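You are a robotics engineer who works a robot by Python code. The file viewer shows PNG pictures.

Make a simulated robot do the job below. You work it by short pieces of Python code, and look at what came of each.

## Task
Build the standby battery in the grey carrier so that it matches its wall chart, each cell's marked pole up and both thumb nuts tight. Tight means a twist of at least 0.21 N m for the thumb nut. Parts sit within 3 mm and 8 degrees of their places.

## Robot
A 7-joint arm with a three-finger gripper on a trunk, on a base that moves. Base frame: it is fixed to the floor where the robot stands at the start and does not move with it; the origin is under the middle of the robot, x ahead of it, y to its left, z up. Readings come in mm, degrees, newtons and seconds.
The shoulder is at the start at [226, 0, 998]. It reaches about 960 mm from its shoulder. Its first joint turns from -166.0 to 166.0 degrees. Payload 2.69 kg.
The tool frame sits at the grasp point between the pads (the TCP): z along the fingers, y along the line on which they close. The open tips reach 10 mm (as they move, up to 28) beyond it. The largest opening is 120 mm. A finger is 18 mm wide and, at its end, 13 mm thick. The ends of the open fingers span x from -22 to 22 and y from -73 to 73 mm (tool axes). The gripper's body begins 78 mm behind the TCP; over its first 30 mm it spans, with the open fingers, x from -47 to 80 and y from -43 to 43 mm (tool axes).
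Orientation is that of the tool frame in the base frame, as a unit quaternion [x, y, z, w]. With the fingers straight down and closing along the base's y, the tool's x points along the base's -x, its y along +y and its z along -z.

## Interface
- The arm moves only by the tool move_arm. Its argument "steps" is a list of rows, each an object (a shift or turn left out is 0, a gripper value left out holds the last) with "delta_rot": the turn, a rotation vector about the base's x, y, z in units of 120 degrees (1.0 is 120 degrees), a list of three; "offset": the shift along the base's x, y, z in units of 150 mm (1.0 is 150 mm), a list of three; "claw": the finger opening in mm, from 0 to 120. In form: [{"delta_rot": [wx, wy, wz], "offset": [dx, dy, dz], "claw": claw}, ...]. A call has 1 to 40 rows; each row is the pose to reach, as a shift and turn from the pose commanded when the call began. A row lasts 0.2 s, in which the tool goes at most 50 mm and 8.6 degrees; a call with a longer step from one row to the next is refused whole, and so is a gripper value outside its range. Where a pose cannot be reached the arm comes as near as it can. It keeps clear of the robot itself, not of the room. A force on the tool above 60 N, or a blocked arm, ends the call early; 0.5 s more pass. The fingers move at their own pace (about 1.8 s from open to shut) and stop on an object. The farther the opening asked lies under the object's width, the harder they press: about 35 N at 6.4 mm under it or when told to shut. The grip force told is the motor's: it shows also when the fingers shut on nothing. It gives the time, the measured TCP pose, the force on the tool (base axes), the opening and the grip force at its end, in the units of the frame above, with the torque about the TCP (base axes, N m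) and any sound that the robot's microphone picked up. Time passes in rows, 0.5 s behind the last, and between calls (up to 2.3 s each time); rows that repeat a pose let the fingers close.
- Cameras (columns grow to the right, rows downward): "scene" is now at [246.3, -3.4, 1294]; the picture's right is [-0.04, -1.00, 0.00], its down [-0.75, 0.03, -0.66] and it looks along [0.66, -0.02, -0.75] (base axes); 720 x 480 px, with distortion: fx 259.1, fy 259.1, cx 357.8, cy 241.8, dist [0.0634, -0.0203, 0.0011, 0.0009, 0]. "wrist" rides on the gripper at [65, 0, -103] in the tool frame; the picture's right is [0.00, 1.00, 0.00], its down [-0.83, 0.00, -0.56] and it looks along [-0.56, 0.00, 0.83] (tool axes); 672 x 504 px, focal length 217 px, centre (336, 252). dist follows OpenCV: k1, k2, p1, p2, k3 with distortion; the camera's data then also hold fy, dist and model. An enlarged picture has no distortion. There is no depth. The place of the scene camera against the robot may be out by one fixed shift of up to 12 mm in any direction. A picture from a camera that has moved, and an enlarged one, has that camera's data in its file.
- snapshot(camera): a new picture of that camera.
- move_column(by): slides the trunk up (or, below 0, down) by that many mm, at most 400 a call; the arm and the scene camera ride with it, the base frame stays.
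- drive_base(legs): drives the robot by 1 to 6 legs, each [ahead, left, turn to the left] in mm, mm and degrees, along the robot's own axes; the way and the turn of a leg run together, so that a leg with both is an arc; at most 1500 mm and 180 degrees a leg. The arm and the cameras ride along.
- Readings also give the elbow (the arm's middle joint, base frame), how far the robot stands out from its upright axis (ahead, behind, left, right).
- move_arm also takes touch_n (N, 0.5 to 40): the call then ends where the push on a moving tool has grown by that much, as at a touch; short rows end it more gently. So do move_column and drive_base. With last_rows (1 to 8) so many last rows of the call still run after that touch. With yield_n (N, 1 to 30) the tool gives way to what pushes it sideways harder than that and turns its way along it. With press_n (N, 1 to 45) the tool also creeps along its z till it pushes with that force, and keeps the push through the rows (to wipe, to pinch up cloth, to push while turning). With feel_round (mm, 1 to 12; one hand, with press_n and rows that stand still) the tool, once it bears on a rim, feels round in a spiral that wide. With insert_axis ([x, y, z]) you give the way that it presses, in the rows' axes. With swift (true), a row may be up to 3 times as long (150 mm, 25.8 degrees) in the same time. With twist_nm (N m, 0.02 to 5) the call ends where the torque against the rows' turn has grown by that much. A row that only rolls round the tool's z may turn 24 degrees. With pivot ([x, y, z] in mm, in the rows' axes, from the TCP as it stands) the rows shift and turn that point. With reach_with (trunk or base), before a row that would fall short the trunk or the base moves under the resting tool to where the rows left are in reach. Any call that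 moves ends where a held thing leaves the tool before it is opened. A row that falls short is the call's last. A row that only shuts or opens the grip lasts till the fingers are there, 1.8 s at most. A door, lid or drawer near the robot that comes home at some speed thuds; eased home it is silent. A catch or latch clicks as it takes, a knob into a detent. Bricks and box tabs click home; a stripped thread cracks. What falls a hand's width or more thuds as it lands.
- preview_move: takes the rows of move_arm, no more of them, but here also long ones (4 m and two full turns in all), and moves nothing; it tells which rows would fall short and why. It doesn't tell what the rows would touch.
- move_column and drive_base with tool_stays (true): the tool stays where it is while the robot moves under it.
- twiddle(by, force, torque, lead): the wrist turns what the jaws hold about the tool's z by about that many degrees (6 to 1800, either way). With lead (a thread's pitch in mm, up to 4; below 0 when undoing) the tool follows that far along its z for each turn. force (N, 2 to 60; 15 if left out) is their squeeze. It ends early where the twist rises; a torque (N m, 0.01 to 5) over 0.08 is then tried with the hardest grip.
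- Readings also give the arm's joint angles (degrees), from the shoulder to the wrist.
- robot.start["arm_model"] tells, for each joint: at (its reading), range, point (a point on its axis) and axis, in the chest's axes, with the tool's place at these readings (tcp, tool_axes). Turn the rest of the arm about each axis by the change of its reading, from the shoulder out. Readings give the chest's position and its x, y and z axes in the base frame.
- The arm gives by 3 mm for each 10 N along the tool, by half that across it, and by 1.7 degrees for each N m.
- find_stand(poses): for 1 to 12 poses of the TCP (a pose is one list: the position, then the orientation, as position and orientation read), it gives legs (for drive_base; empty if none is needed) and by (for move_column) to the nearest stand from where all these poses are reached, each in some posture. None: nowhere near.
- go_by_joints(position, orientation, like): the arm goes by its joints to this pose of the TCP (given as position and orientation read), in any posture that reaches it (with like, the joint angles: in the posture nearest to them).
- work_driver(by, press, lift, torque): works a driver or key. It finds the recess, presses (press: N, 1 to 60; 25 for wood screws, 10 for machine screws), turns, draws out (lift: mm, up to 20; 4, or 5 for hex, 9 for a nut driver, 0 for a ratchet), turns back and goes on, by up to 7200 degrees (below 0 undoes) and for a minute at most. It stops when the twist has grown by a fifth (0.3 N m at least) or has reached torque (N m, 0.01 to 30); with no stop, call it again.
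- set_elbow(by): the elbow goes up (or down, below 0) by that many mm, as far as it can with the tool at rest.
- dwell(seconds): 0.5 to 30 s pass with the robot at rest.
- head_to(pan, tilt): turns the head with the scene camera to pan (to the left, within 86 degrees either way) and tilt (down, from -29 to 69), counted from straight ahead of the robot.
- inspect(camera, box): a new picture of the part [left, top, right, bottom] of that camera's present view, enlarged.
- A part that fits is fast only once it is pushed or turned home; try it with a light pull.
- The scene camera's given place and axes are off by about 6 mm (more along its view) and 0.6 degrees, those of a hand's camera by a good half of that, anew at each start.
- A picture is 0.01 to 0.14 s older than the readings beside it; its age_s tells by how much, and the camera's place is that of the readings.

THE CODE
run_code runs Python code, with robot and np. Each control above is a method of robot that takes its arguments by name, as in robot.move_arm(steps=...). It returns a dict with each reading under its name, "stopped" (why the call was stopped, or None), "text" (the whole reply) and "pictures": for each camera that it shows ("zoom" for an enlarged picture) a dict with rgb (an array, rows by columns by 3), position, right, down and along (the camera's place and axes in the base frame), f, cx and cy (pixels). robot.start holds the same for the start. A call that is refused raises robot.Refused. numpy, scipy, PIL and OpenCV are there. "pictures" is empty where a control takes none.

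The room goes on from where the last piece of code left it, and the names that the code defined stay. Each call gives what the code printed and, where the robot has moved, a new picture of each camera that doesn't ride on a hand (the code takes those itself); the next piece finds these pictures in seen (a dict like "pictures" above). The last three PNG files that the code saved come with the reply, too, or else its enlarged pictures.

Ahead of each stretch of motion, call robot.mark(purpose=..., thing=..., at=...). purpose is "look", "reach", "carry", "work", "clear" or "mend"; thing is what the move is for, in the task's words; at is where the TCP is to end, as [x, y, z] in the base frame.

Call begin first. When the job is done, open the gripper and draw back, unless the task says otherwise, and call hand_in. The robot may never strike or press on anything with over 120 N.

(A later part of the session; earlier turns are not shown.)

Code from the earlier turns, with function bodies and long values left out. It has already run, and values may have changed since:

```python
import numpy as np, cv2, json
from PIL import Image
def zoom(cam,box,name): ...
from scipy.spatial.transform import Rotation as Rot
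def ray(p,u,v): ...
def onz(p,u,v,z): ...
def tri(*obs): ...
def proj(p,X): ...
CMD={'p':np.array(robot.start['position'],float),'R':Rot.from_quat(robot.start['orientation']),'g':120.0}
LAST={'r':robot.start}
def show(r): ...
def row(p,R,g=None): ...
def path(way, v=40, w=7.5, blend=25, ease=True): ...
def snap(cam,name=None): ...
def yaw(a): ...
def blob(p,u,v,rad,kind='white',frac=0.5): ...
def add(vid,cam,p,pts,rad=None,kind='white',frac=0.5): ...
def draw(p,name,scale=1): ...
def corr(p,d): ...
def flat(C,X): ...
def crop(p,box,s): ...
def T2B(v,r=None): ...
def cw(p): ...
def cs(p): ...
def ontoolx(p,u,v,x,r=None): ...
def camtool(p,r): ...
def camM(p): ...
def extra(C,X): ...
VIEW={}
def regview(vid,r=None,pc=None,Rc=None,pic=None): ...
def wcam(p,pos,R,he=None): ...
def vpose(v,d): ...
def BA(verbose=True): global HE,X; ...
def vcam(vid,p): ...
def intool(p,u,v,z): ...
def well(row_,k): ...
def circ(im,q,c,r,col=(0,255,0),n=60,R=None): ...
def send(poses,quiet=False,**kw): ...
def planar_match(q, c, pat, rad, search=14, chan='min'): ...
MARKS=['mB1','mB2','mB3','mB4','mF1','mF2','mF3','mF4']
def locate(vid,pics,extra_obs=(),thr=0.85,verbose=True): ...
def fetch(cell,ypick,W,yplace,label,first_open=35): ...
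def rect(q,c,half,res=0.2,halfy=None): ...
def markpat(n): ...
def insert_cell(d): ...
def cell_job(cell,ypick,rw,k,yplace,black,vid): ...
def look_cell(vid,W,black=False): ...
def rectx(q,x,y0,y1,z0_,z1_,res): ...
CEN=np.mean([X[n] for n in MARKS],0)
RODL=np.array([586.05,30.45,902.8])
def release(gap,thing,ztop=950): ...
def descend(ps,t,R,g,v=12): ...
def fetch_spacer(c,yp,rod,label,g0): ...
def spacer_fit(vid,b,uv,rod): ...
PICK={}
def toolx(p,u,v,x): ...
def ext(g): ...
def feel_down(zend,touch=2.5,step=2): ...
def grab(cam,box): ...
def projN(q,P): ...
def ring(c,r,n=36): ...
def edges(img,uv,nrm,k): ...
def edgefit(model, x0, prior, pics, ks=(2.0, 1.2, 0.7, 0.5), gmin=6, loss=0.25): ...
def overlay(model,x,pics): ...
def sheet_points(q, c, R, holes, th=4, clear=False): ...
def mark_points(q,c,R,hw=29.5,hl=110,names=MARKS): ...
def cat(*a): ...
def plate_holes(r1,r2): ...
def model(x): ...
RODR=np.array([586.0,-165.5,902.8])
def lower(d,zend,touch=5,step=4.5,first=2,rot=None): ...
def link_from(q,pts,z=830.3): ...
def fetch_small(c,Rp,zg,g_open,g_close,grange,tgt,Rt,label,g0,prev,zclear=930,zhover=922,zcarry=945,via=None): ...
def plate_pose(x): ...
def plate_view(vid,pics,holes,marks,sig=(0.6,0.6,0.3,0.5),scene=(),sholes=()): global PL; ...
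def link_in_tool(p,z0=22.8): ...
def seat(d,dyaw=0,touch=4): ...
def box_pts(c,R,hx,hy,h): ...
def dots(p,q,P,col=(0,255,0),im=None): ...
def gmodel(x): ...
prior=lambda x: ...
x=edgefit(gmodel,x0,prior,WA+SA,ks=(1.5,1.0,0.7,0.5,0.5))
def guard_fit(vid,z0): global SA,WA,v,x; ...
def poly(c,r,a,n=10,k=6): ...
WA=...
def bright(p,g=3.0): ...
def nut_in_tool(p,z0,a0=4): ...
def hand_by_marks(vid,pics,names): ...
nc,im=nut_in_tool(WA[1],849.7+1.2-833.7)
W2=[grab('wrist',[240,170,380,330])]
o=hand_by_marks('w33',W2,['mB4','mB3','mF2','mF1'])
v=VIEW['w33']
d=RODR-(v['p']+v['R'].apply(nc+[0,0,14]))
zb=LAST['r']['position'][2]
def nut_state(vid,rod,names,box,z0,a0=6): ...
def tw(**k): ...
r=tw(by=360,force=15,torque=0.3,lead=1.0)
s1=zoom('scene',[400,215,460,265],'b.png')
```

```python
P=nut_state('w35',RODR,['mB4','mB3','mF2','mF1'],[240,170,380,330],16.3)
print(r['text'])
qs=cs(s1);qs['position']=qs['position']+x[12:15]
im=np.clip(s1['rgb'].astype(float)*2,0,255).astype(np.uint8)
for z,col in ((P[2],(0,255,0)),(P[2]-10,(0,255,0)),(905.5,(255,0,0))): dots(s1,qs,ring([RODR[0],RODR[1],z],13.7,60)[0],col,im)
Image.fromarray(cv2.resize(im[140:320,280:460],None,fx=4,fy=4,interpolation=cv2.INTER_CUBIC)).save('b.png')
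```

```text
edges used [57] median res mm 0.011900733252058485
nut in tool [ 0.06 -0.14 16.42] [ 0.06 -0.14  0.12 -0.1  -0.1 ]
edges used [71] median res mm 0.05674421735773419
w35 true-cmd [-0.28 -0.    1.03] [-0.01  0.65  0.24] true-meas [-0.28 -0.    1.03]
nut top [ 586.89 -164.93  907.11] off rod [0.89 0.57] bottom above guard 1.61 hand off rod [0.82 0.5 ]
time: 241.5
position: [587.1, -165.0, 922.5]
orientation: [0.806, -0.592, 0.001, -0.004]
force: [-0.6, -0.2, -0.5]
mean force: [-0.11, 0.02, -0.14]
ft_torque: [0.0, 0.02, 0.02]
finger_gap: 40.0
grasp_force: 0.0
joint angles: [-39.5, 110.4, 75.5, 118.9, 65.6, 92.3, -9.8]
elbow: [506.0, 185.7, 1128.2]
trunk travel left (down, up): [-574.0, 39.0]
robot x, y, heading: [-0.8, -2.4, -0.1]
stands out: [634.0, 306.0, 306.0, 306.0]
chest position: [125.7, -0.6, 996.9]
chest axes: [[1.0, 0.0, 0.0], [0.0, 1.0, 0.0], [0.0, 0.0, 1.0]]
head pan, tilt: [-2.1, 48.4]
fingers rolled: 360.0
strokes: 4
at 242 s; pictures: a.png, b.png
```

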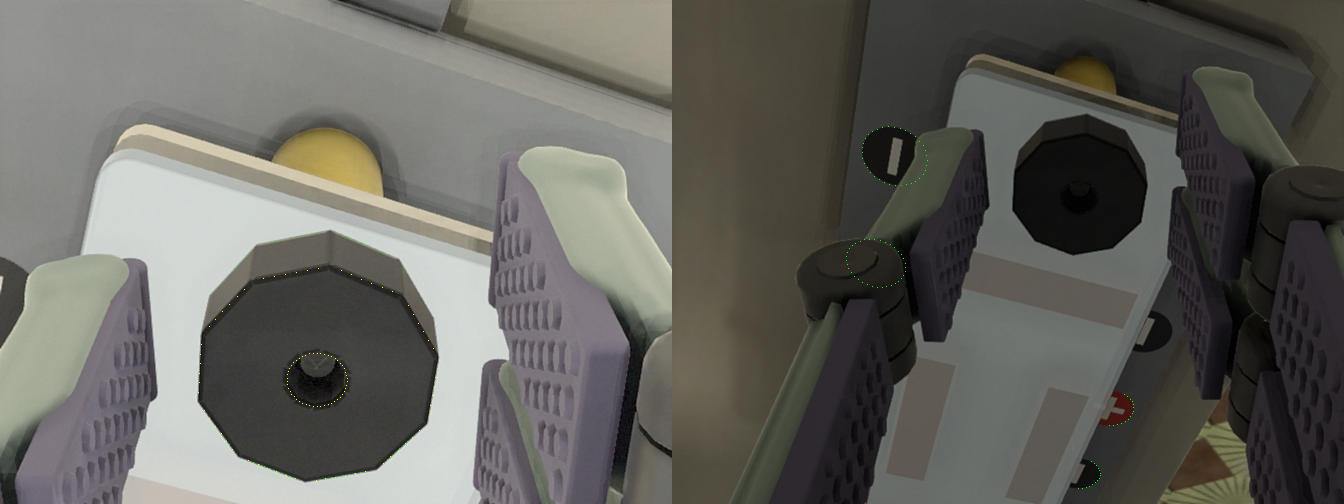

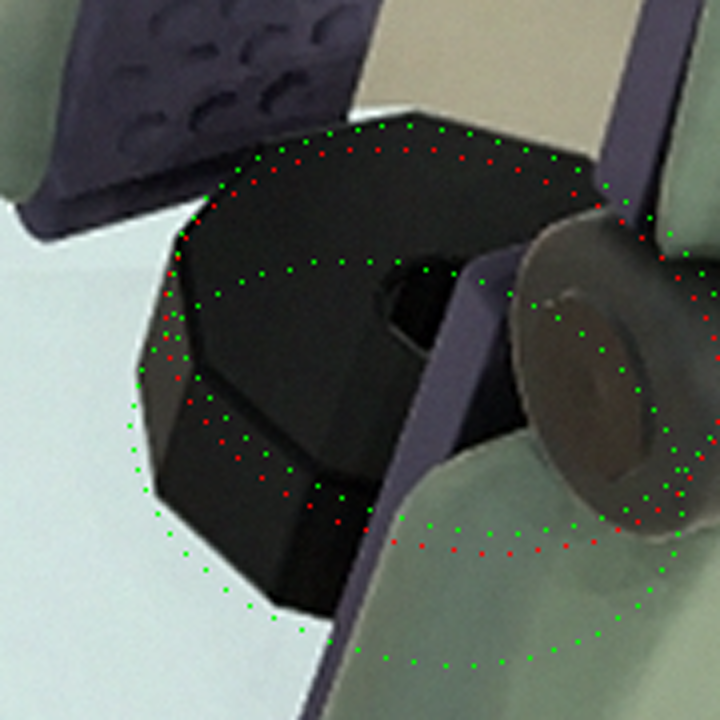

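```python
r=tw(by=1440,force=15,torque=0.3,lead=0.8)
b=zoom('wrist',[256,150,416,270],'a.png');s1=zoom('scene',[400,215,460,265],'b.png')
```

```text
t 301.9 stop None pos [587.4, -165.3, 921.3] q [0.52, 0.854, 0.003, 0.002] F [0.1, -0.4, 0.4] T [0.0, 0.02, 0.01] gap 38.7 gf 0.1
  joints [-34.5, 95.8, 67.4, 118.8, 73.9, 106.7, 155.0] elbow [538.4, 173.0, 1043.3] chest [125.8, -0.5, 995.0]
  >> mean force: [-0.21, -0.25, -0.04]
  >> fingers rolled: 1070.0
  >> strokes: 7
yaw -62.7
at 302 s; pictures: scene, a.png, b.png
```

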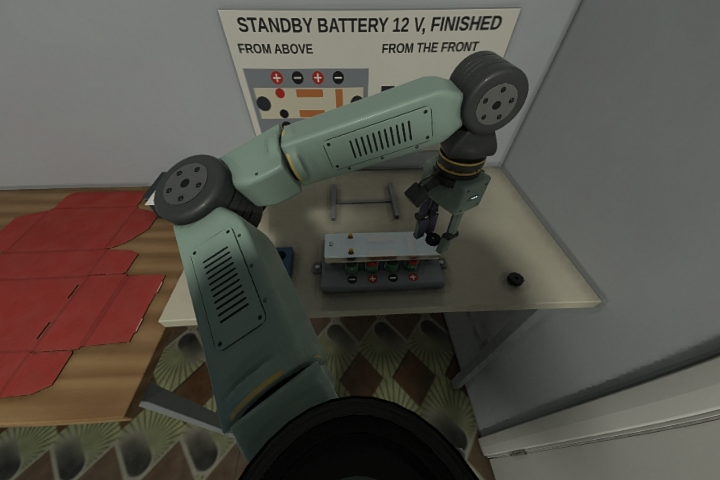

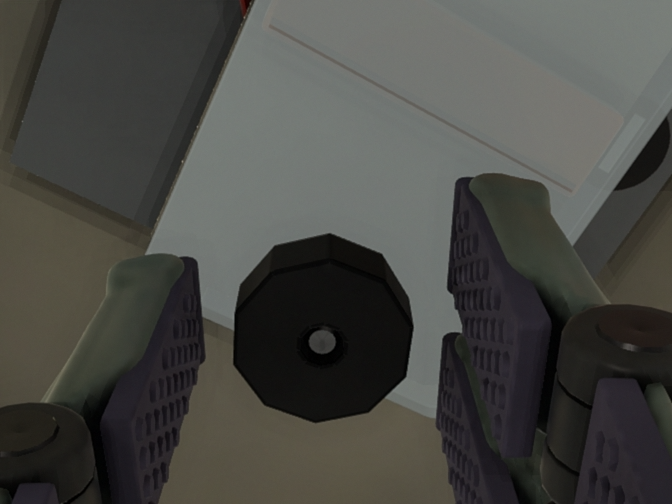

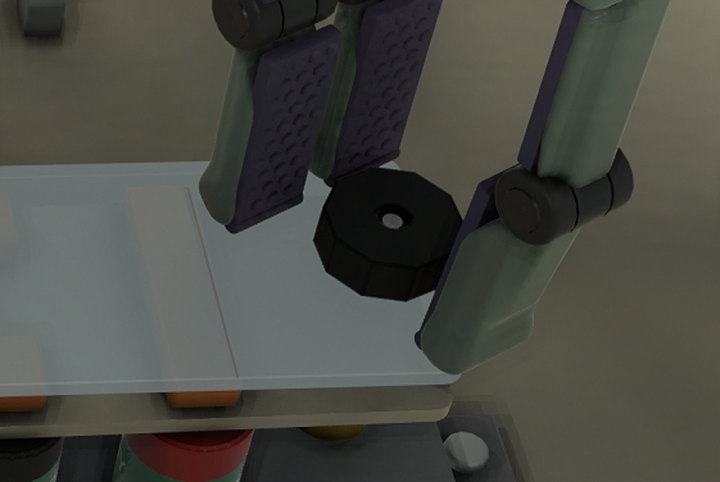

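```python
print(r['text'])
SA=[grab('scene',b_) for b_ in ([310,218,390,298],[375,215,455,295])]
def smodel(x):
    c=np.array([CEN[0],CEN[1],891.5])+x[:3];R=Rot.from_rotvec(np.radians(x[3:6]))
    H=[(20,60,6.0),(-20,60,6.0),(0,98,3.9)];out=[]
    s=np.linspace(-100,100,60);e=np.linspace(-24,24,16)
    for p in SA:
        q=cs(p);q['position']=q['position']+x[6:9]
        P=np.vstack([np.c_[29.5+0*s,s,0*s],np.c_[-29.5+0*s,s,-4+0*s],np.c_[e,110+0*e,0*e]]);T=np.vstack([np.tile([0,1.,0],(120,1)),np.tile([1.,0,0],(16,1))])
        out.append((q,*cat((c+R.apply(P),R.apply(T),np.ones(len(P),bool)),mark_points(q,c,R,names=MARKS[4:]))))
    return out
sprior=lambda x:x/np.array([.4,.6,5,2,.3,.2,1,1,2])
xs=edgefit(smodel,np.zeros(9),sprior,SA,ks=(3,2,1.5,1,0.5));print(xs.round(2))
o=overlay(smodel,xs,SA);Image.fromarray(np.hstack(o)).save('a.png')
print('left end',xs[2]+98*np.radians(xs[3]),'right end',xs[2]-98*np.radians(xs[3]))
```

```text
time: 301.9
position: [587.4, -165.3, 921.3]
orientation: [0.52, 0.854, 0.003, 0.002]
force: [0.1, -0.4, 0.4]
mean force: [-0.21, -0.25, -0.04]
ft_torque: [0.0, 0.02, 0.01]
finger_gap: 38.7
grasp_force: 0.1
joint angles: [-34.5, 95.8, 67.4, 118.8, 73.9, 106.7, 155.0]
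elbow: [538.4, 173.0, 1043.3]
trunk travel left (down, up): [-573.0, 41.0]
robot x, y, heading: [-0.8, -2.4, -0.1]
stands out: [636.0, 306.0, 306.0, 306.0]
chest position: [125.8, -0.5, 995.0]
chest axes: [[1.0, 0.0, 0.0], [0.0, 1.0, 0.0], [0.0, 0.0, 1.0]]
head pan, tilt: [-2.1, 48.4]
fingers rolled: 1070.0
strokes: 7
edges used [222, 197] median res mm 0.023829465236097476
[ 0.01  0.44  2.32  1.03  0.86 -0.01  0.01  0.1   0.19]
left end 4.075752298698906 right end 0.5600619233296704
at 302 s; pictures: a.png
```

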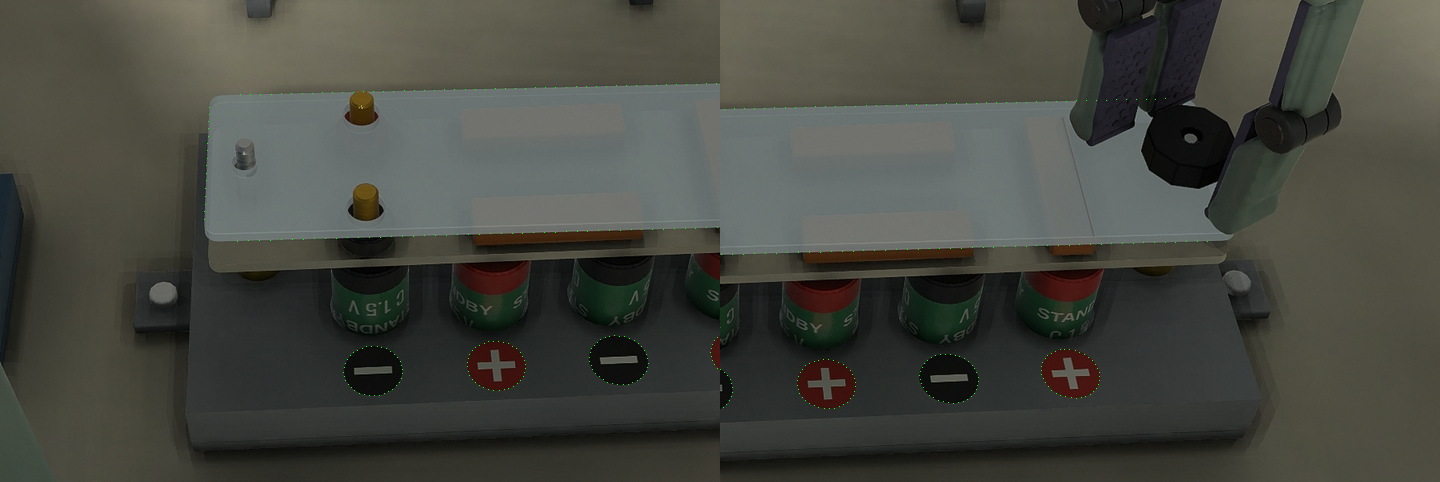

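```python
robot.mark(purpose='mend',thing='right thumb nut: back it off till the guard lies flat',at=[586,-165.5,922])
p=CMD['p'].copy();R=CMD['R']
r=send([(p,R,22)],quiet=False)
def roll(total,step=20,**kw):
    # turn about the vertical through the TCP; positive is anticlockwise from above
    n=int(np.ceil(abs(total)/step));rows=[{'delta_rot':[0,0,total*(k+1)/n/120]} for k in range(n)]
    r=robot.move_arm(steps=rows,**kw);LAST['r']=r;show(r)
    if r['stopped']: CMD['R']=Rot.from_quat(r['orientation'])
    else: CMD['R']=Rot.from_euler('z',total,degrees=True)*CMD['R']
    ax=Rot.from_quat(r['orientation']).apply([-1,0,0]);print('yaw',np.degrees(np.arctan2(ax[1],ax[0])).round(1));return r
print(robot.preview_move(steps=[{'delta_rot':[0,0,20*(k+1)/120]} for k in range(12)])['text'])
try: r=roll(240,20)
except robot.Refused as e: print('refused',e)
SA=[grab('scene',b_) for b_ in ([310,218,390,298],[375,215,455,295])]
xs=edgefit(smodel,np.zeros(9),sprior,SA,ks=(3,2,1.5,1,0.5));print(xs.round(2))
o=overlay(smodel,xs,SA);Image.fromarray(np.hstack(o)).save('a.png')
```

```text
t 303.1 stop None pos [587.4, -165.3, 921.4] q [0.521, 0.853, 0.003, 0.001] F [0.8, 0.3, 0.4] T [-0.04, 0.0, 0.01] gap 26.0 gf 17.2
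  joints [-34.5, 95.8, 67.4, 118.8, 73.9, 106.8, 155.1] elbow [538.4, 173.0, 1043.3] chest [125.8, -0.5, 995.0]
  >> mean force: [0.12, -0.1, 0.21]
  >> joints allow a turn about the tool's z of: [20.0, -340.0]
every row is in reach
t 306.0 stop None pos [586.6, -164.1, 920.9] q [1.0, -0.021, -0.001, 0.004] F [-3.9, 3.4, 2.4] T [-0.02, 0.01, -0.04] gap 26.0 gf 17.1
  joints [-39.7, 109.8, 75.5, 118.7, 65.5, 92.2, -79.6] elbow [506.1, 183.5, 1127.7] chest [126.2, -0.6, 995.6]
  >> joints allow a turn about the tool's z of: [260.0, -100.0]
yaw 177.6
edges used [222, 200] median res mm 0.023859263041606054
[ 0.01  0.52  1.03  0.06  0.82 -0.01 -0.05  0.11  0.03]
at 306 s; pictures: scene, a.png
```

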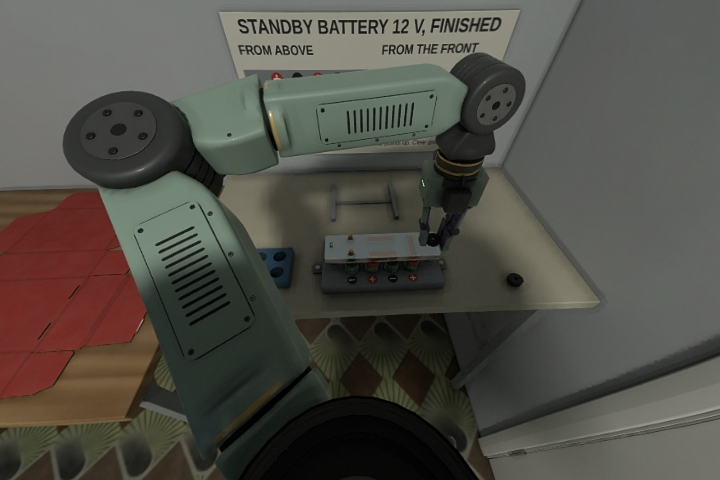

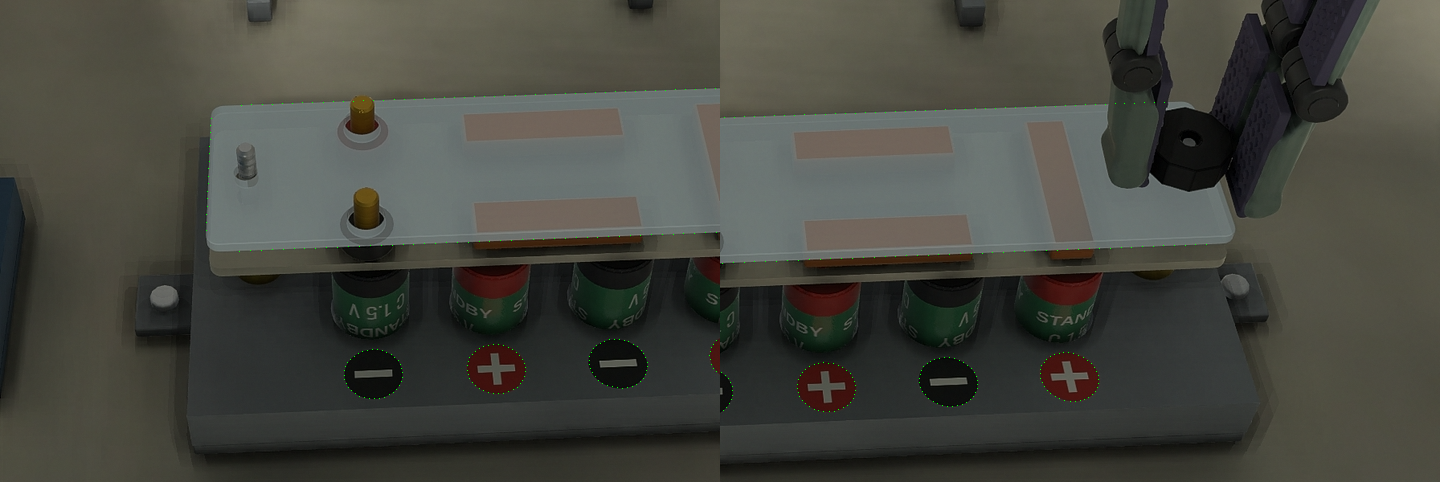

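```python
CMD['R']=yaw(177.5);CMD['p']=np.array([587.0,-165.1,921.0])
NY=94.3
r=fetch_small([534.8,-332.5],yaw(NY),852.3,42,19,(23,29),RODL,yaw(NY),'thumb nut for the left rod',38,'right thumb nut',zclear=945,zhover=943,zcarry=960)
if r:
    regview('w36')
    WA=[grab('wrist',b_) for b_ in ([206,20,466,215],[286,165,386,255])]
    v=locate('w36',WA)
    nc,im=nut_in_tool(WA[1],PICK['r']['position'][2]+1.2-833.7,a0=0)
    o=hand_by_marks('w36',WA[:1],['mB1','mB2','mF2','mF1'])
    v=VIEW['w36'];d=RODL-(v['p']+v['R'].apply(nc+[0,0,14]));print('d',d)
    Image.fromarray(np.hstack([im,o[0]])).save('a.png')
```

```text
t 312.2 stop None pos [533.3, -332.4, 852.5] q [0.732, -0.681, -0.002, 0.003] F [0.3, 0.4, 0.8] T [0.0, 0.02, 0.01] gap 26.3 gf 33.5
  joints [-9.8, 99.0, 82.4, 111.7, 78.4, 93.4, -16.9] elbow [582.5, 28.3, 1056.5] chest [126.5, -0.8, 995.9]
  >> mean force: [-0.07, -0.2, 0.05]
  >> joints allow a turn about the tool's z of: [190.0, -160.0]
t 316.2 stop None pos [585.9, 31.1, 942.1] q [0.732, -0.682, -0.002, 0.003] F [-0.4, -0.2, -0.2] T [-0.04, 0.01, -0.02] gap 26.3 gf 34.5
  joints [-70.2, 104.8, 67.7, 123.2, 64.7, 99.8, 27.8] elbow [374.3, 314.7, 1102.1] chest [125.8, 0.8, 998.4]
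  >> joints allow a turn about the tool's z of: [150.0, -60.0]
w36 ['mB1', 'mB2'] maxres 0.91 true-cmd [-1.67 -0.48 -0.61] true-meas [-1.82 -1.13  0.29]
edges used [57] median res mm 0.008192127996374775
nut in tool [-0.65 -0.15 19.9 ] [-0.65 -0.15 -0.1  -3.64  0.03]
edges used [104] median res mm 0.06226399872724583
w36 true-cmd [-1.42 -0.31 -0.32] [-0.03  0.04 -0.18] true-meas [-1.57 -0.96  0.58]
d [ 1.76451807 -0.30110724 -5.97197075]
at 316 s; pictures: scene, a.png
```

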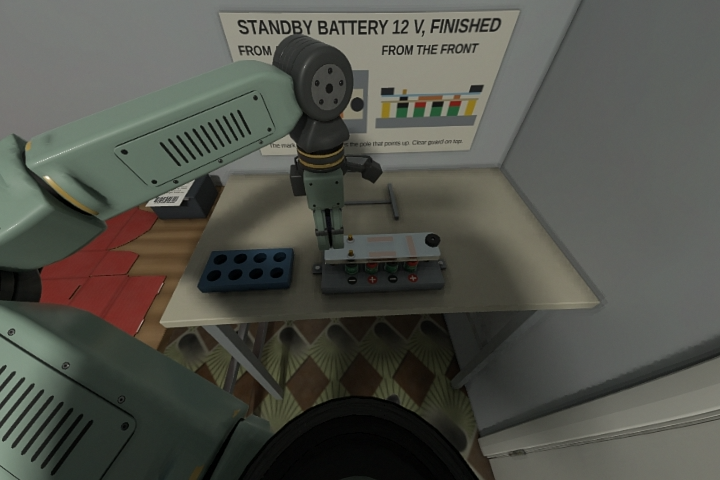

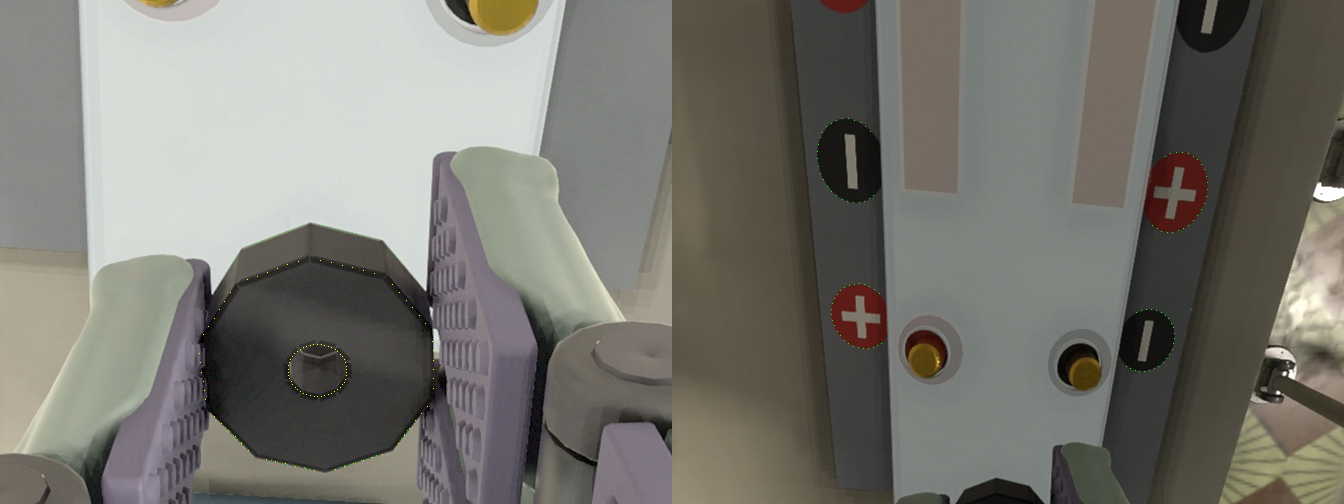

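```python
zb=LAST['r']['position'][2]
r=lower([1.6,-0.25],CMD['p'][2]-17,touch=2.5,step=2,first=1.0)
print('went down',zb-r['position'][2])
LN=['mB1','mB2','mF2','mF1'];LB=[206,10,466,205]
P=nut_state('w37',RODL,LN,LB,19.9,a0=-3.6)
print(robot.preview_move(steps=[{'delta_rot':[0,0,-20*(k+1)/120]} for k in range(8)])['text'])
```

```text
t 318.7 stop stopped in row 9: the force on the tool changed by as much as was asked; the commanded pose now lies on the row's line, as far along as the tool got pos [587.1, 31.7, 928.9] q [0.732, -0.682, -0.002, 0.003] F [0.4, 0.4, 0.5] T [0.07, -0.03, -0.01] gap 26.3 gf 34.3
  joints [-70.2, 103.8, 69.3, 124.2, 66.4, 98.8, 27.7] elbow [374.7, 316.0, 1098.5] chest [125.8, 0.9, 998.4]
  >> joints allow a turn about the tool's z of: [150.0, -70.0]
  >> stopped in row 9: the force on the tool changed by as much as was asked; the commanded pose now lies on the row's line, as far along as the tool got
went down 13.200000000000045
edges used [57] median res mm 0.006277455316870552
nut in tool [-0.6  -0.15 19.83] [-0.6  -0.15 -0.07 -0.35  0.02]
edges used [98] median res mm 0.06400884133512602
w37 true-cmd [-1.56  0.36 -0.22] [-0.02  0.04 -0.18] true-meas [-1.31 -1.14 -0.22]
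nut top [585.81  31.14 908.85] off rod [-0.24  0.69] bottom above guard 3.35 hand off rod [-0.26  0.11]
would fall short: row 8 (row 8: joint 6, 7 at its end (1 is at the shoulder); short by 2.0 mm and 8.0 degrees; another posture of the arm reaches the last pose; with reach_with the robot looks for a place from which the rows are in reach)
at 319 s; pictures: scene, a.png
```

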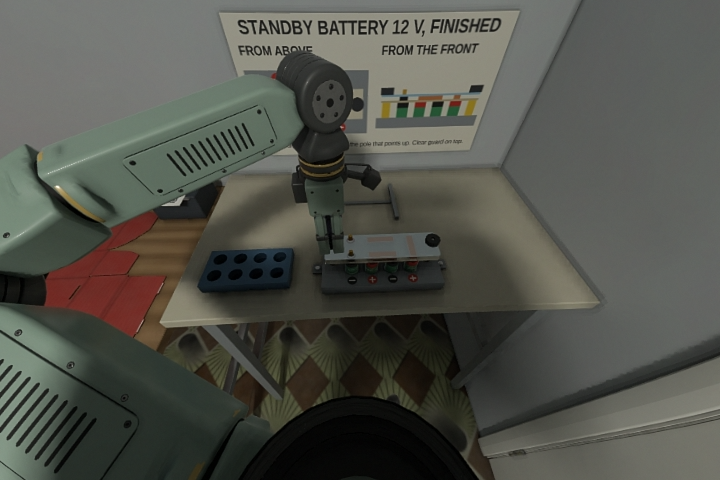

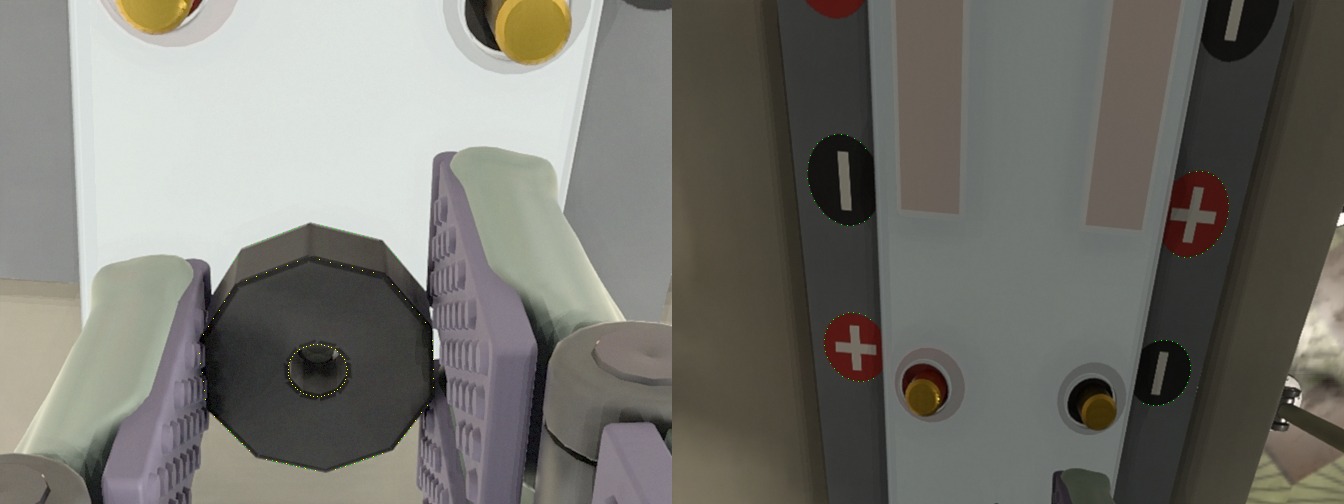

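```python
robot.mark(purpose='work',thing='left thumb nut: screw it down tight',at=[586,30.5,923.5])
def yawof(r):
    ax=Rot.from_quat(r['orientation']).apply([-1,0,0]);return float(np.degrees(np.arctan2(ax[1],ax[0])))
def stroke(total,claw=None,shift=None,step=23,**kw):
    rows=[];o=[0,0,0]
    if claw is not None: rows.append({'claw':float(claw)})
    if shift is not None: o=[float(s/150) for s in shift];rows.append({'offset':o})
    if step>10:
        n=int(np.ceil(abs(total)/step+0.5));wt=np.ones(n);wt[0]=0.5
    else:
        n=int(np.ceil(abs(total)/step));wt=np.ones(n)
    for a in np.cumsum(wt)/wt.sum()*total: rows.append({'offset':o,'delta_rot':[0,0,float(a/120)]})
    r=robot.move_arm(steps=rows,**kw);LAST['r']=r
    if claw is not None: CMD['g']=claw
    CMD['p']=CMD['p']+np.array(o)*150
    CMD['R']=yaw(yawof(r)) if r['stopped'] else Rot.from_euler('z',total,degrees=True)*CMD['R']
    print('t',r['time'],'yaw %.1f'%yawof(r),'pos',r['position'],'F',r['force'],'T',r['ft_torque'],'gap',r['finger_gap'],'gf',r['grasp_force'],r['stopped'],[l for l in r['text'].split('\n') if 'sound' in l or 'short' in l or 'heard' in l])
    return r
TURN=0
r=stroke(-135,shift=[0,0,-0.8],twist_nm=0.12);TURN+=135
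if not r['stopped']:
    r=stroke(144,claw=35,shift=[0,0,-3.5])
    r=stroke(-144,claw=22.5,twist_nm=0.12);TURN+=144
if not r['stopped']:
    r=stroke(144,claw=35)
    P=nut_state('w38',RODL,LN,LB,16,a0=-3.6)
```

```text
t 320.7 yaw -40.9 pos [586.7, 31.9, 928.5] F [-2.7, 1.7, 3.4] T [-0.04, -0.01, 0.02] gap 26.3 gf 34.4 None []
t 323.8 yaw 103.1 pos [587.1, 30.1, 922.7] F [0.1, -0.1, 1.0] T [-0.01, 0.0, 0.03] gap 35.0 gf 0.1 None []
t 326.1 yaw -41.2 pos [585.8, 30.7, 922.3] F [-5.5, 2.2, 0.1] T [0.0, 0.06, 0.02] gap 26.0 gf 13.4 None []
t 328.8 yaw 102.9 pos [588.2, 29.8, 921.5] F [-0.6, 0.0, 0.6] T [-0.02, 0.02, 0.0] gap 35.2 gf 0.0 None []
edges used [57] median res mm 0.011328900598685247
nut in tool [-1.74  0.31 15.9 ] [-1.74  0.31 -0.1  -0.27  0.03]
edges used [105] median res mm 0.09243820275158383
w38 true-cmd [-0.47 -0.72 -0.63] [-0.05  0.46 -0.07] true-meas [-1.32 -0.32  2.47]
nut top [585.99  31.08 908.08] off rod [-0.06  0.63] bottom above guard 2.58 hand off rod [ 0.83 -0.97]
at 329 s; pictures: scene, a.png
```

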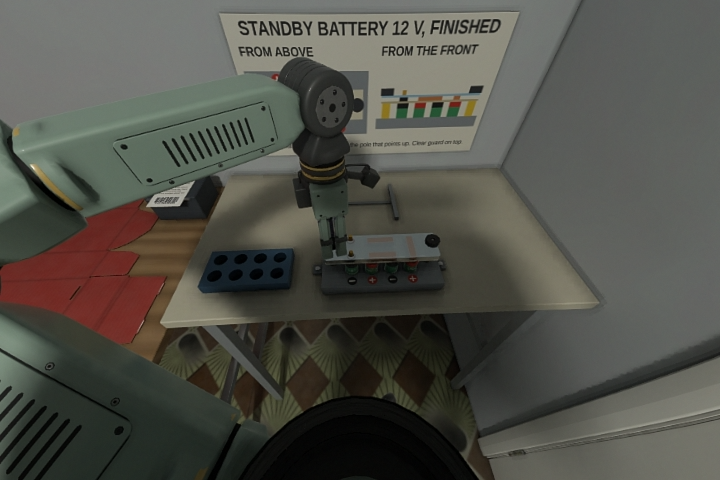

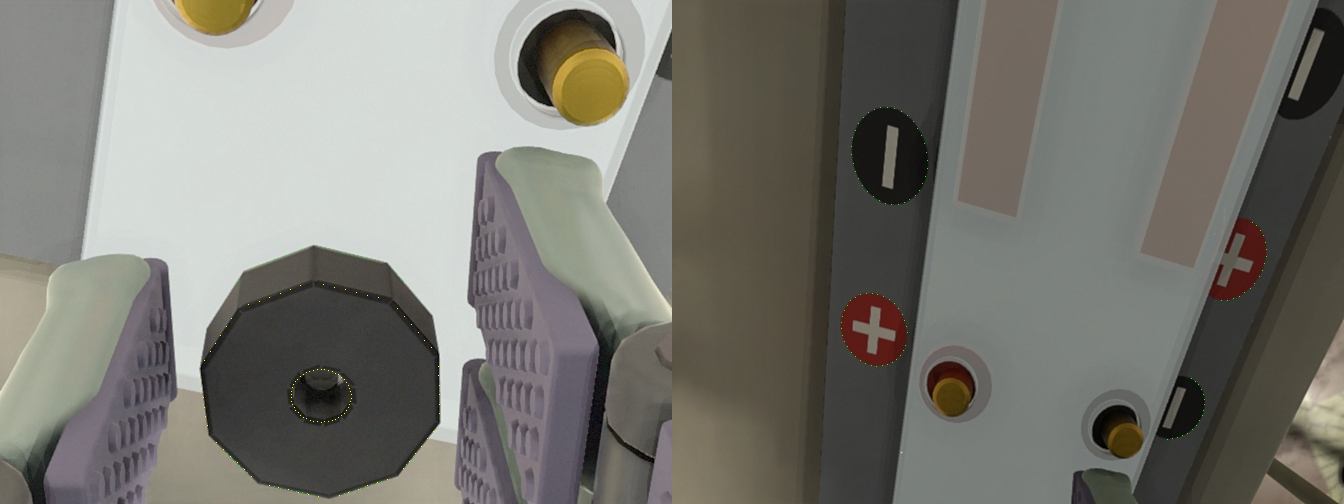

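```python
for k in range(5):
    r=stroke(-144,claw=22.5,shift=[-0.8,0.7,0] if k==0 else None,twist_nm=0.12)
    if r['stopped']: break
    TURN+=144
    r=stroke(144,claw=35)
    if r['stopped']: break
print(TURN)
if not r['stopped']: P=nut_state('w39',RODL,LN,LB,17.8,a0=-3.6)
SA=[grab('scene',b_) for b_ in ([310,218,390,298],[375,215,455,295])]
Image.fromarray(np.hstack([s['rgb'] for s in SA])).save('b.png')
```

```text
t 331.6 yaw -41.2 pos [584.7, 29.8, 921.9] F [-2.4, -0.7, 0.2] T [-0.01, -0.02, 0.03] gap 26.5 gf 16.6 None []
t 333.9 yaw 103.2 pos [586.2, 31.6, 922.9] F [-0.3, 0.4, 0.5] T [-0.01, 0.03, -0.02] gap 35.1 gf 0.1 None []
t 336.8 yaw -40.9 pos [585.5, 29.5, 922.5] F [-3.9, -0.3, -2.2] T [0.04, 0.02, -0.04] gap 26.4 gf 16.7 None []
t 339.6 yaw 102.9 pos [585.2, 29.9, 923.5] F [-0.6, -0.3, 0.0] T [0.01, 0.02, -0.02] gap 35.0 gf 0.1 None []
t 342.2 yaw -41.2 pos [585.3, 29.9, 923.2] F [-3.0, 0.5, -0.1] T [0.04, 0.04, 0.05] gap 26.3 gf 15.8 None []
t 344.6 yaw 102.8 pos [586.3, 32.1, 925.4] F [0.5, 0.4, 0.3] T [0.01, 0.01, 0.01] gap 35.5 gf 0.1 None []
t 347.1 yaw -41.5 pos [586.2, 30.5, 923.4] F [-0.5, 0.4, 2.9] T [-0.06, 0.11, 0.03] gap 26.4 gf 16.5 None []
t 350.2 yaw 103.1 pos [586.4, 31.6, 923.8] F [-0.3, -0.9, 0.4] T [0.0, 0.03, 0.01] gap 34.7 gf 0.1 None []
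t 352.7 yaw -41.2 pos [585.3, 30.4, 922.6] F [-0.1, 0.4, 0.6] T [0.01, 0.02, 0.01] gap 26.2 gf 16.2 None []
t 355.0 yaw 103.2 pos [586.3, 31.8, 922.2] F [0.3, 0.8, -0.1] T [0.02, -0.03, 0.04] gap 35.2 gf 0.1 None []
999
edges used [58] median res mm 0.008685609156635998
nut in tool [-0.23 -0.94 17.87] [-0.23 -0.94  0.07 -2.34 -0.03]
edges used [104] median res mm 0.06533465213489653
w39 true-cmd [-1.66 -0.49 -0.04] [-0.07  0.1  -0.11] true-meas [-1.41 -1.39  2.36]
nut top [585.64  30.8  906.69] off rod [-0.41  0.35] bottom above guard 1.19 hand off rod [-1.16 -0.04]
at 355 s; pictures: scene, a.png, b.png
```

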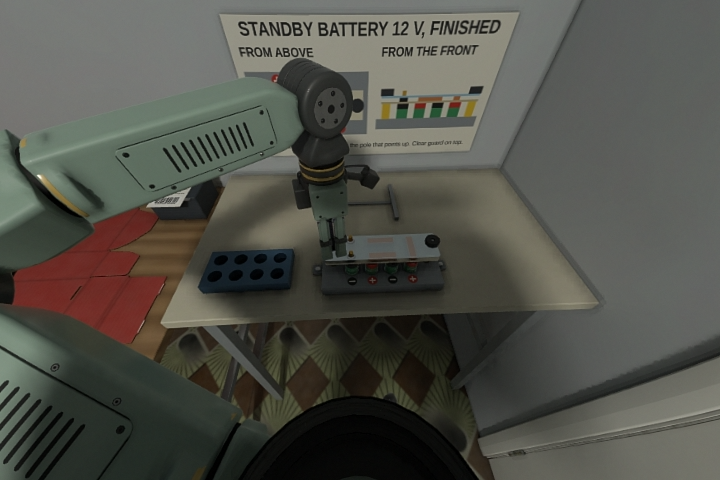

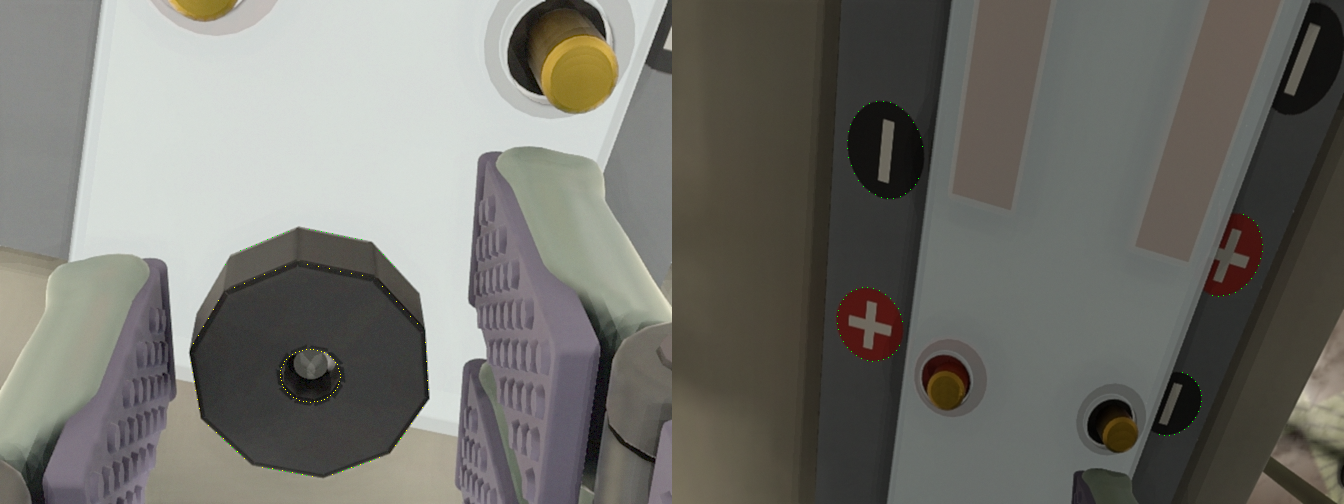

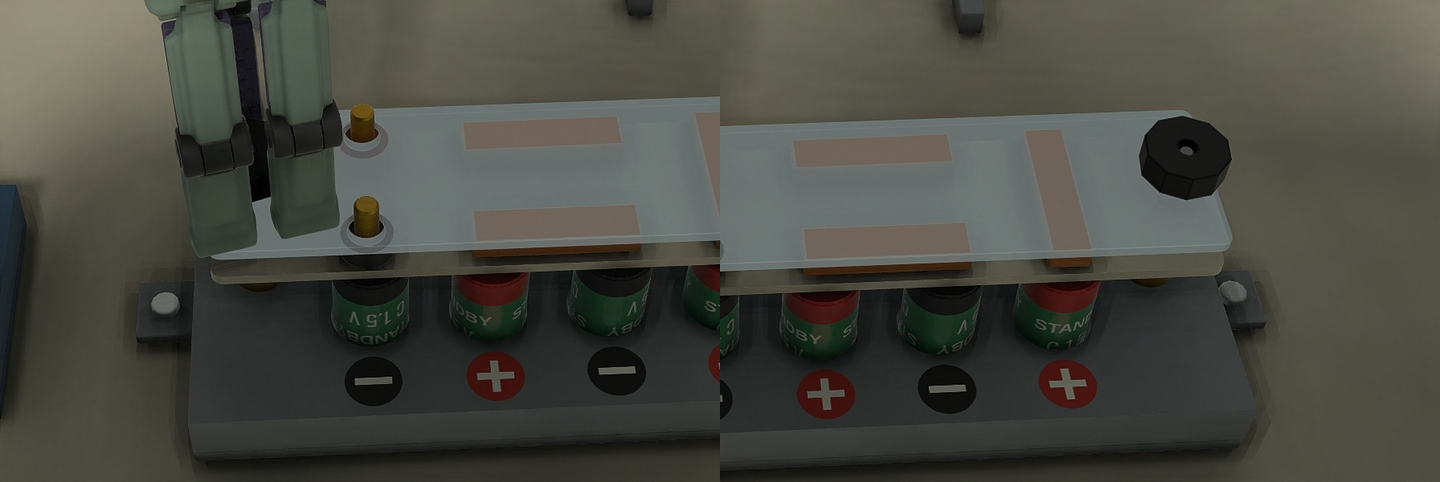

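```python
for k in range(3):
    y0=yawof(LAST['r'])
    r=stroke(-144,claw=22.5,step=7,twist_nm=0.1)
    TURN+=y0-yawof(r)
    if r['stopped']: break
    r=stroke(144,claw=35)
print(TURN);print(r['text'])
SA=[grab('scene',b_) for b_ in ([310,218,390,298],[375,215,455,295])]
Image.fromarray(np.hstack([s['rgb'] for s in SA])).save('b.png');b=zoom('wrist',[256,150,416,270],'a.png')
```

```text
t 360.2 yaw -40.9 pos [585.9, 30.5, 922.6] F [-2.6, -3.1, 0.3] T [0.0, -0.07, 0.01] gap 26.5 gf 16.1 None []
t 362.9 yaw 103.1 pos [586.0, 31.5, 923.2] F [-0.2, 0.1, -1.0] T [-0.02, -0.01, 0.03] gap 35.2 gf 0.1 None []
t 367.9 yaw -41.0 pos [585.0, 29.7, 923.0] F [-0.3, 0.1, -0.2] T [0.0, 0.0, 0.04] gap 26.4 gf 16.6 None []
t 370.2 yaw 103.1 pos [587.1, 30.4, 923.6] F [0.8, 0.0, -0.2] T [0.01, 0.02, -0.01] gap 35.2 gf 0.2 None []
t 375.8 yaw -41.1 pos [585.9, 30.7, 923.0] F [-1.1, -0.3, 1.1] T [-0.02, -0.03, -0.03] gap 26.1 gf 15.1 None []
t 378.8 yaw 102.9 pos [586.3, 30.8, 923.2] F [0.7, 0.0, 0.3] T [-0.01, -0.04, -0.01] gap 34.6 gf 0.1 None []
1431.316583520755
time: 378.8
position: [586.3, 30.8, 923.2]
orientation: [0.782, -0.623, -0.001, 0.003]
force: [0.7, 0.0, 0.3]
ft_torque: [-0.01, -0.04, -0.01]
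finger_gap: 34.6
grasp_force: 0.1
joint angles: [-72.4, 109.4, 72.9, 124.7, 64.0, 92.3, 21.3]
elbow: [358.3, 313.3, 1129.2]
joints allow a turn about the tool's z of: [160.0, -40.0]
trunk travel left (down, up): [-577.0, 37.0]
robot x, y, heading: [-0.8, -2.4, -0.1]
stands out: [639.0, 306.0, 383.0, 306.0]
chest position: [126.9, 0.3, 1000.2]
chest axes: [[1.0, 0.0, 0.0], [0.0, 1.0, 0.0], [0.0, 0.0, 1.0]]
head pan, tilt: [-2.1, 48.4]
at 379 s; pictures: scene, b.png, a.png
```

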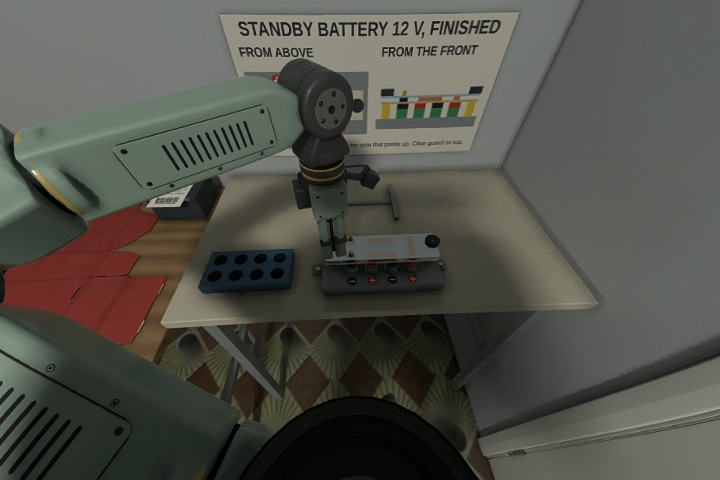

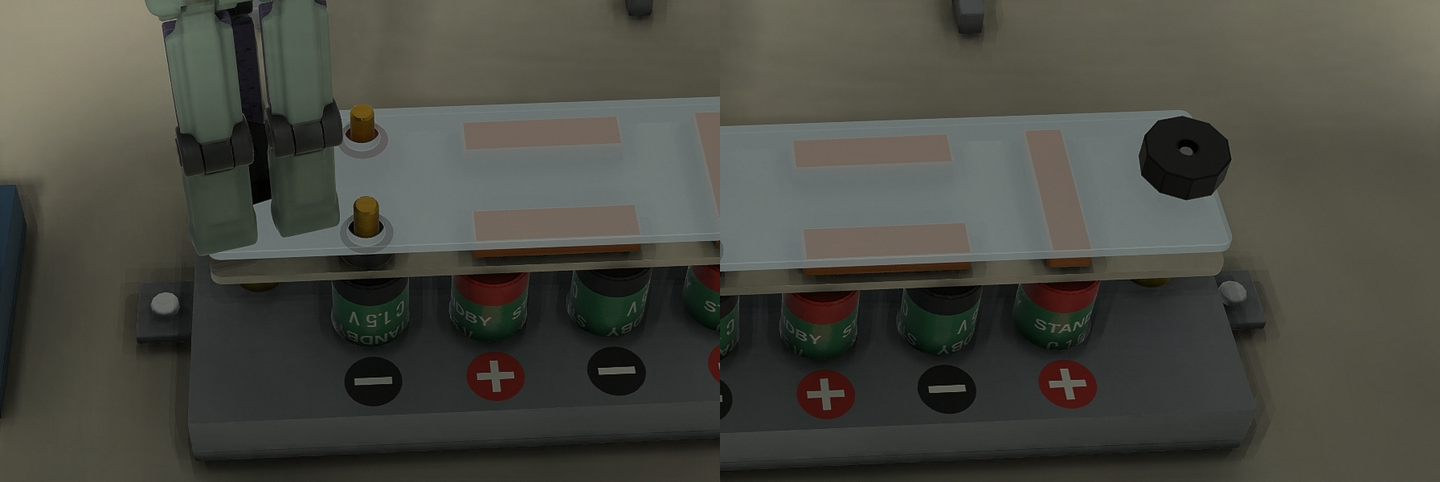

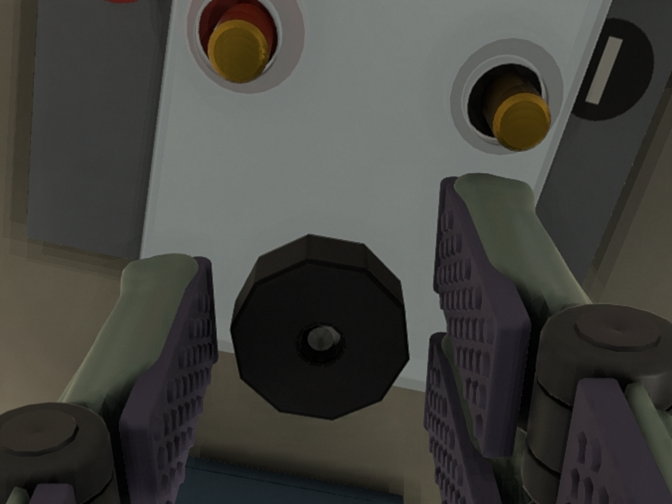

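```python
P=nut_state('w40',RODL,LN,LB,18.8,a0=-4)
b=grab('wrist',[310,205,356,255]);bb=bright(b)
q=vcam('w40',b)
im=bb['rgb'].copy()
nc,_=nut_in_tool(grab('wrist',[286,165,386,255]),18.8,-4)
q0=wcam(b,np.zeros(3),Rot.identity())
dots(b,q0,ring(nc,3.4,60)[0],(0,255,0),im)
for dz,col in ((2.7,(255,0,0)),(4,(255,255,0))): dots(b,q0,ring(nc+[0,0,dz],2,40)[0],col,im)
Image.fromarray(im).save('b.png')
```

```text
edges used [56] median res mm 0.009292567108981872
nut in tool [-0.7  -0.4  18.85] [-0.7  -0.4   0.05 -3.61 -0.03]
edges used [104] median res mm 0.06361512453462587
w40 true-cmd [-1.02 -0.81 -0.29] [-0.03  0.06 -0.22] true-meas [-0.77 -0.71  1.11]
nut top [585.69  30.82 905.45] off rod [-0.36  0.37] bottom above guard -0.05 hand off rod [-0.52 -0.36]
edges used [56] median res mm 0.00941420528131045
nut in tool [-0.71 -0.4  18.85] [-0.71 -0.4   0.05 -3.66 -0.03]
at 379 s; pictures: a.png, b.png
```

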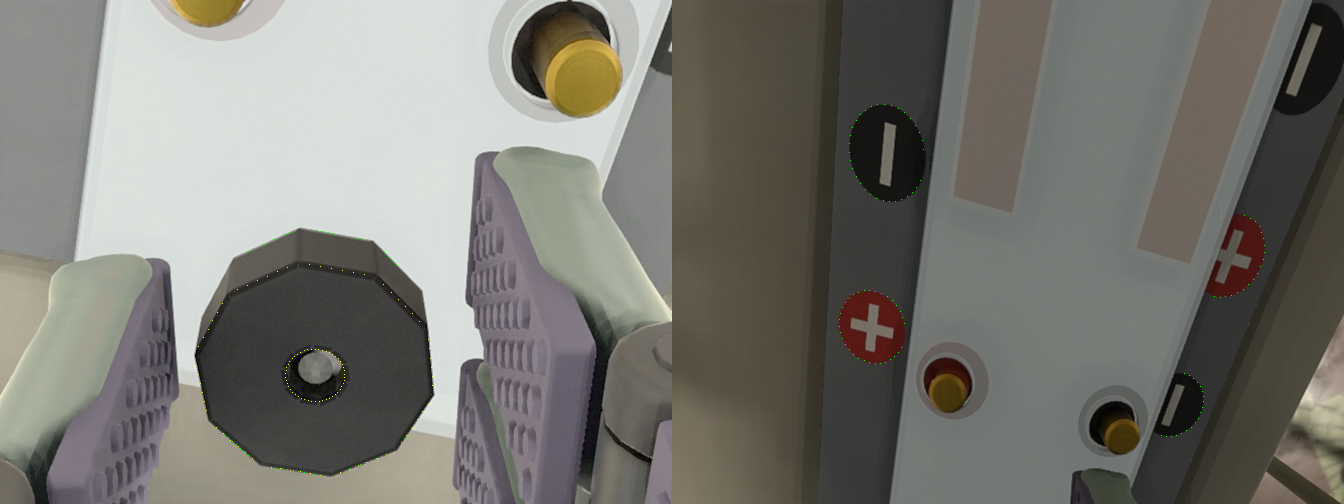

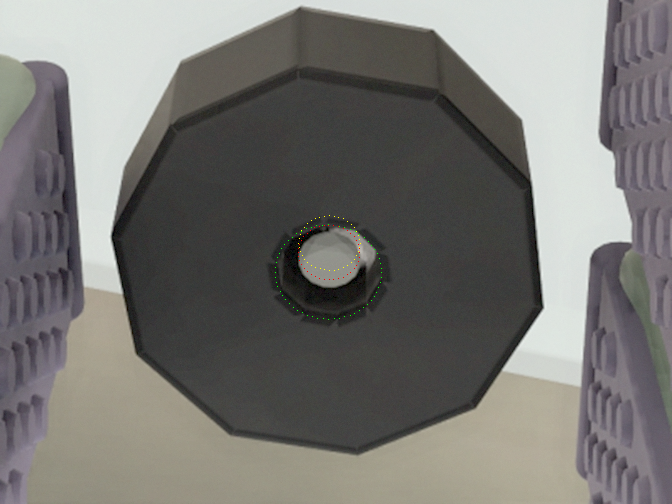

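```python
y0=yawof(LAST['r'])
r=stroke(-144,claw=22.5,step=6,twist_nm=0.1)
TURN+=y0-yawof(r);print(TURN);print(r['text'])
SA=[grab('scene',b_) for b_ in ([310,218,390,298],[375,215,455,295])]
Image.fromarray(np.hstack([s['rgb'] for s in SA])).save('b.png');b=zoom('wrist',[256,150,416,270],'a.png')
```

```text
t 386.7 yaw -32.4 pos [585.5, 32.1, 921.8] F [0.0, -0.2, -0.1] T [-0.03, 0.0, -0.06] gap 26.4 gf 16.4 stopped in row 25: the torque grew by the amount asked; the commanded pose is now the measured one []
1566.639292777537
time: 386.7
position: [585.5, 32.1, 921.8]
orientation: [0.279, 0.96, 0.006, 0.0]
force: [0.0, -0.2, -0.1]
ft_torque: [-0.03, 0.0, -0.06]
finger_gap: 26.4
grasp_force: 16.4
joint angles: [-69.9, 102.5, 69.5, 125.2, 68.2, 99.3, 153.2]
elbow: [378.7, 313.5, 1089.3]
joints allow a turn about the tool's z of: [20.0, -90.0]
trunk travel left (down, up): [-576.0, 37.0]
robot x, y, heading: [-0.8, -2.4, -0.1]
stands out: [635.0, 306.0, 384.0, 306.0]
chest position: [126.9, 0.3, 999.7]
chest axes: [[1.0, 0.0, 0.0], [0.0, 1.0, 0.0], [0.0, 0.0, 1.0]]
head pan, tilt: [-2.1, 48.4]
stopped in row 25: the torque grew by the amount asked; the commanded pose is now the measured one
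at 387 s; pictures: scene, b.png, a.png
```

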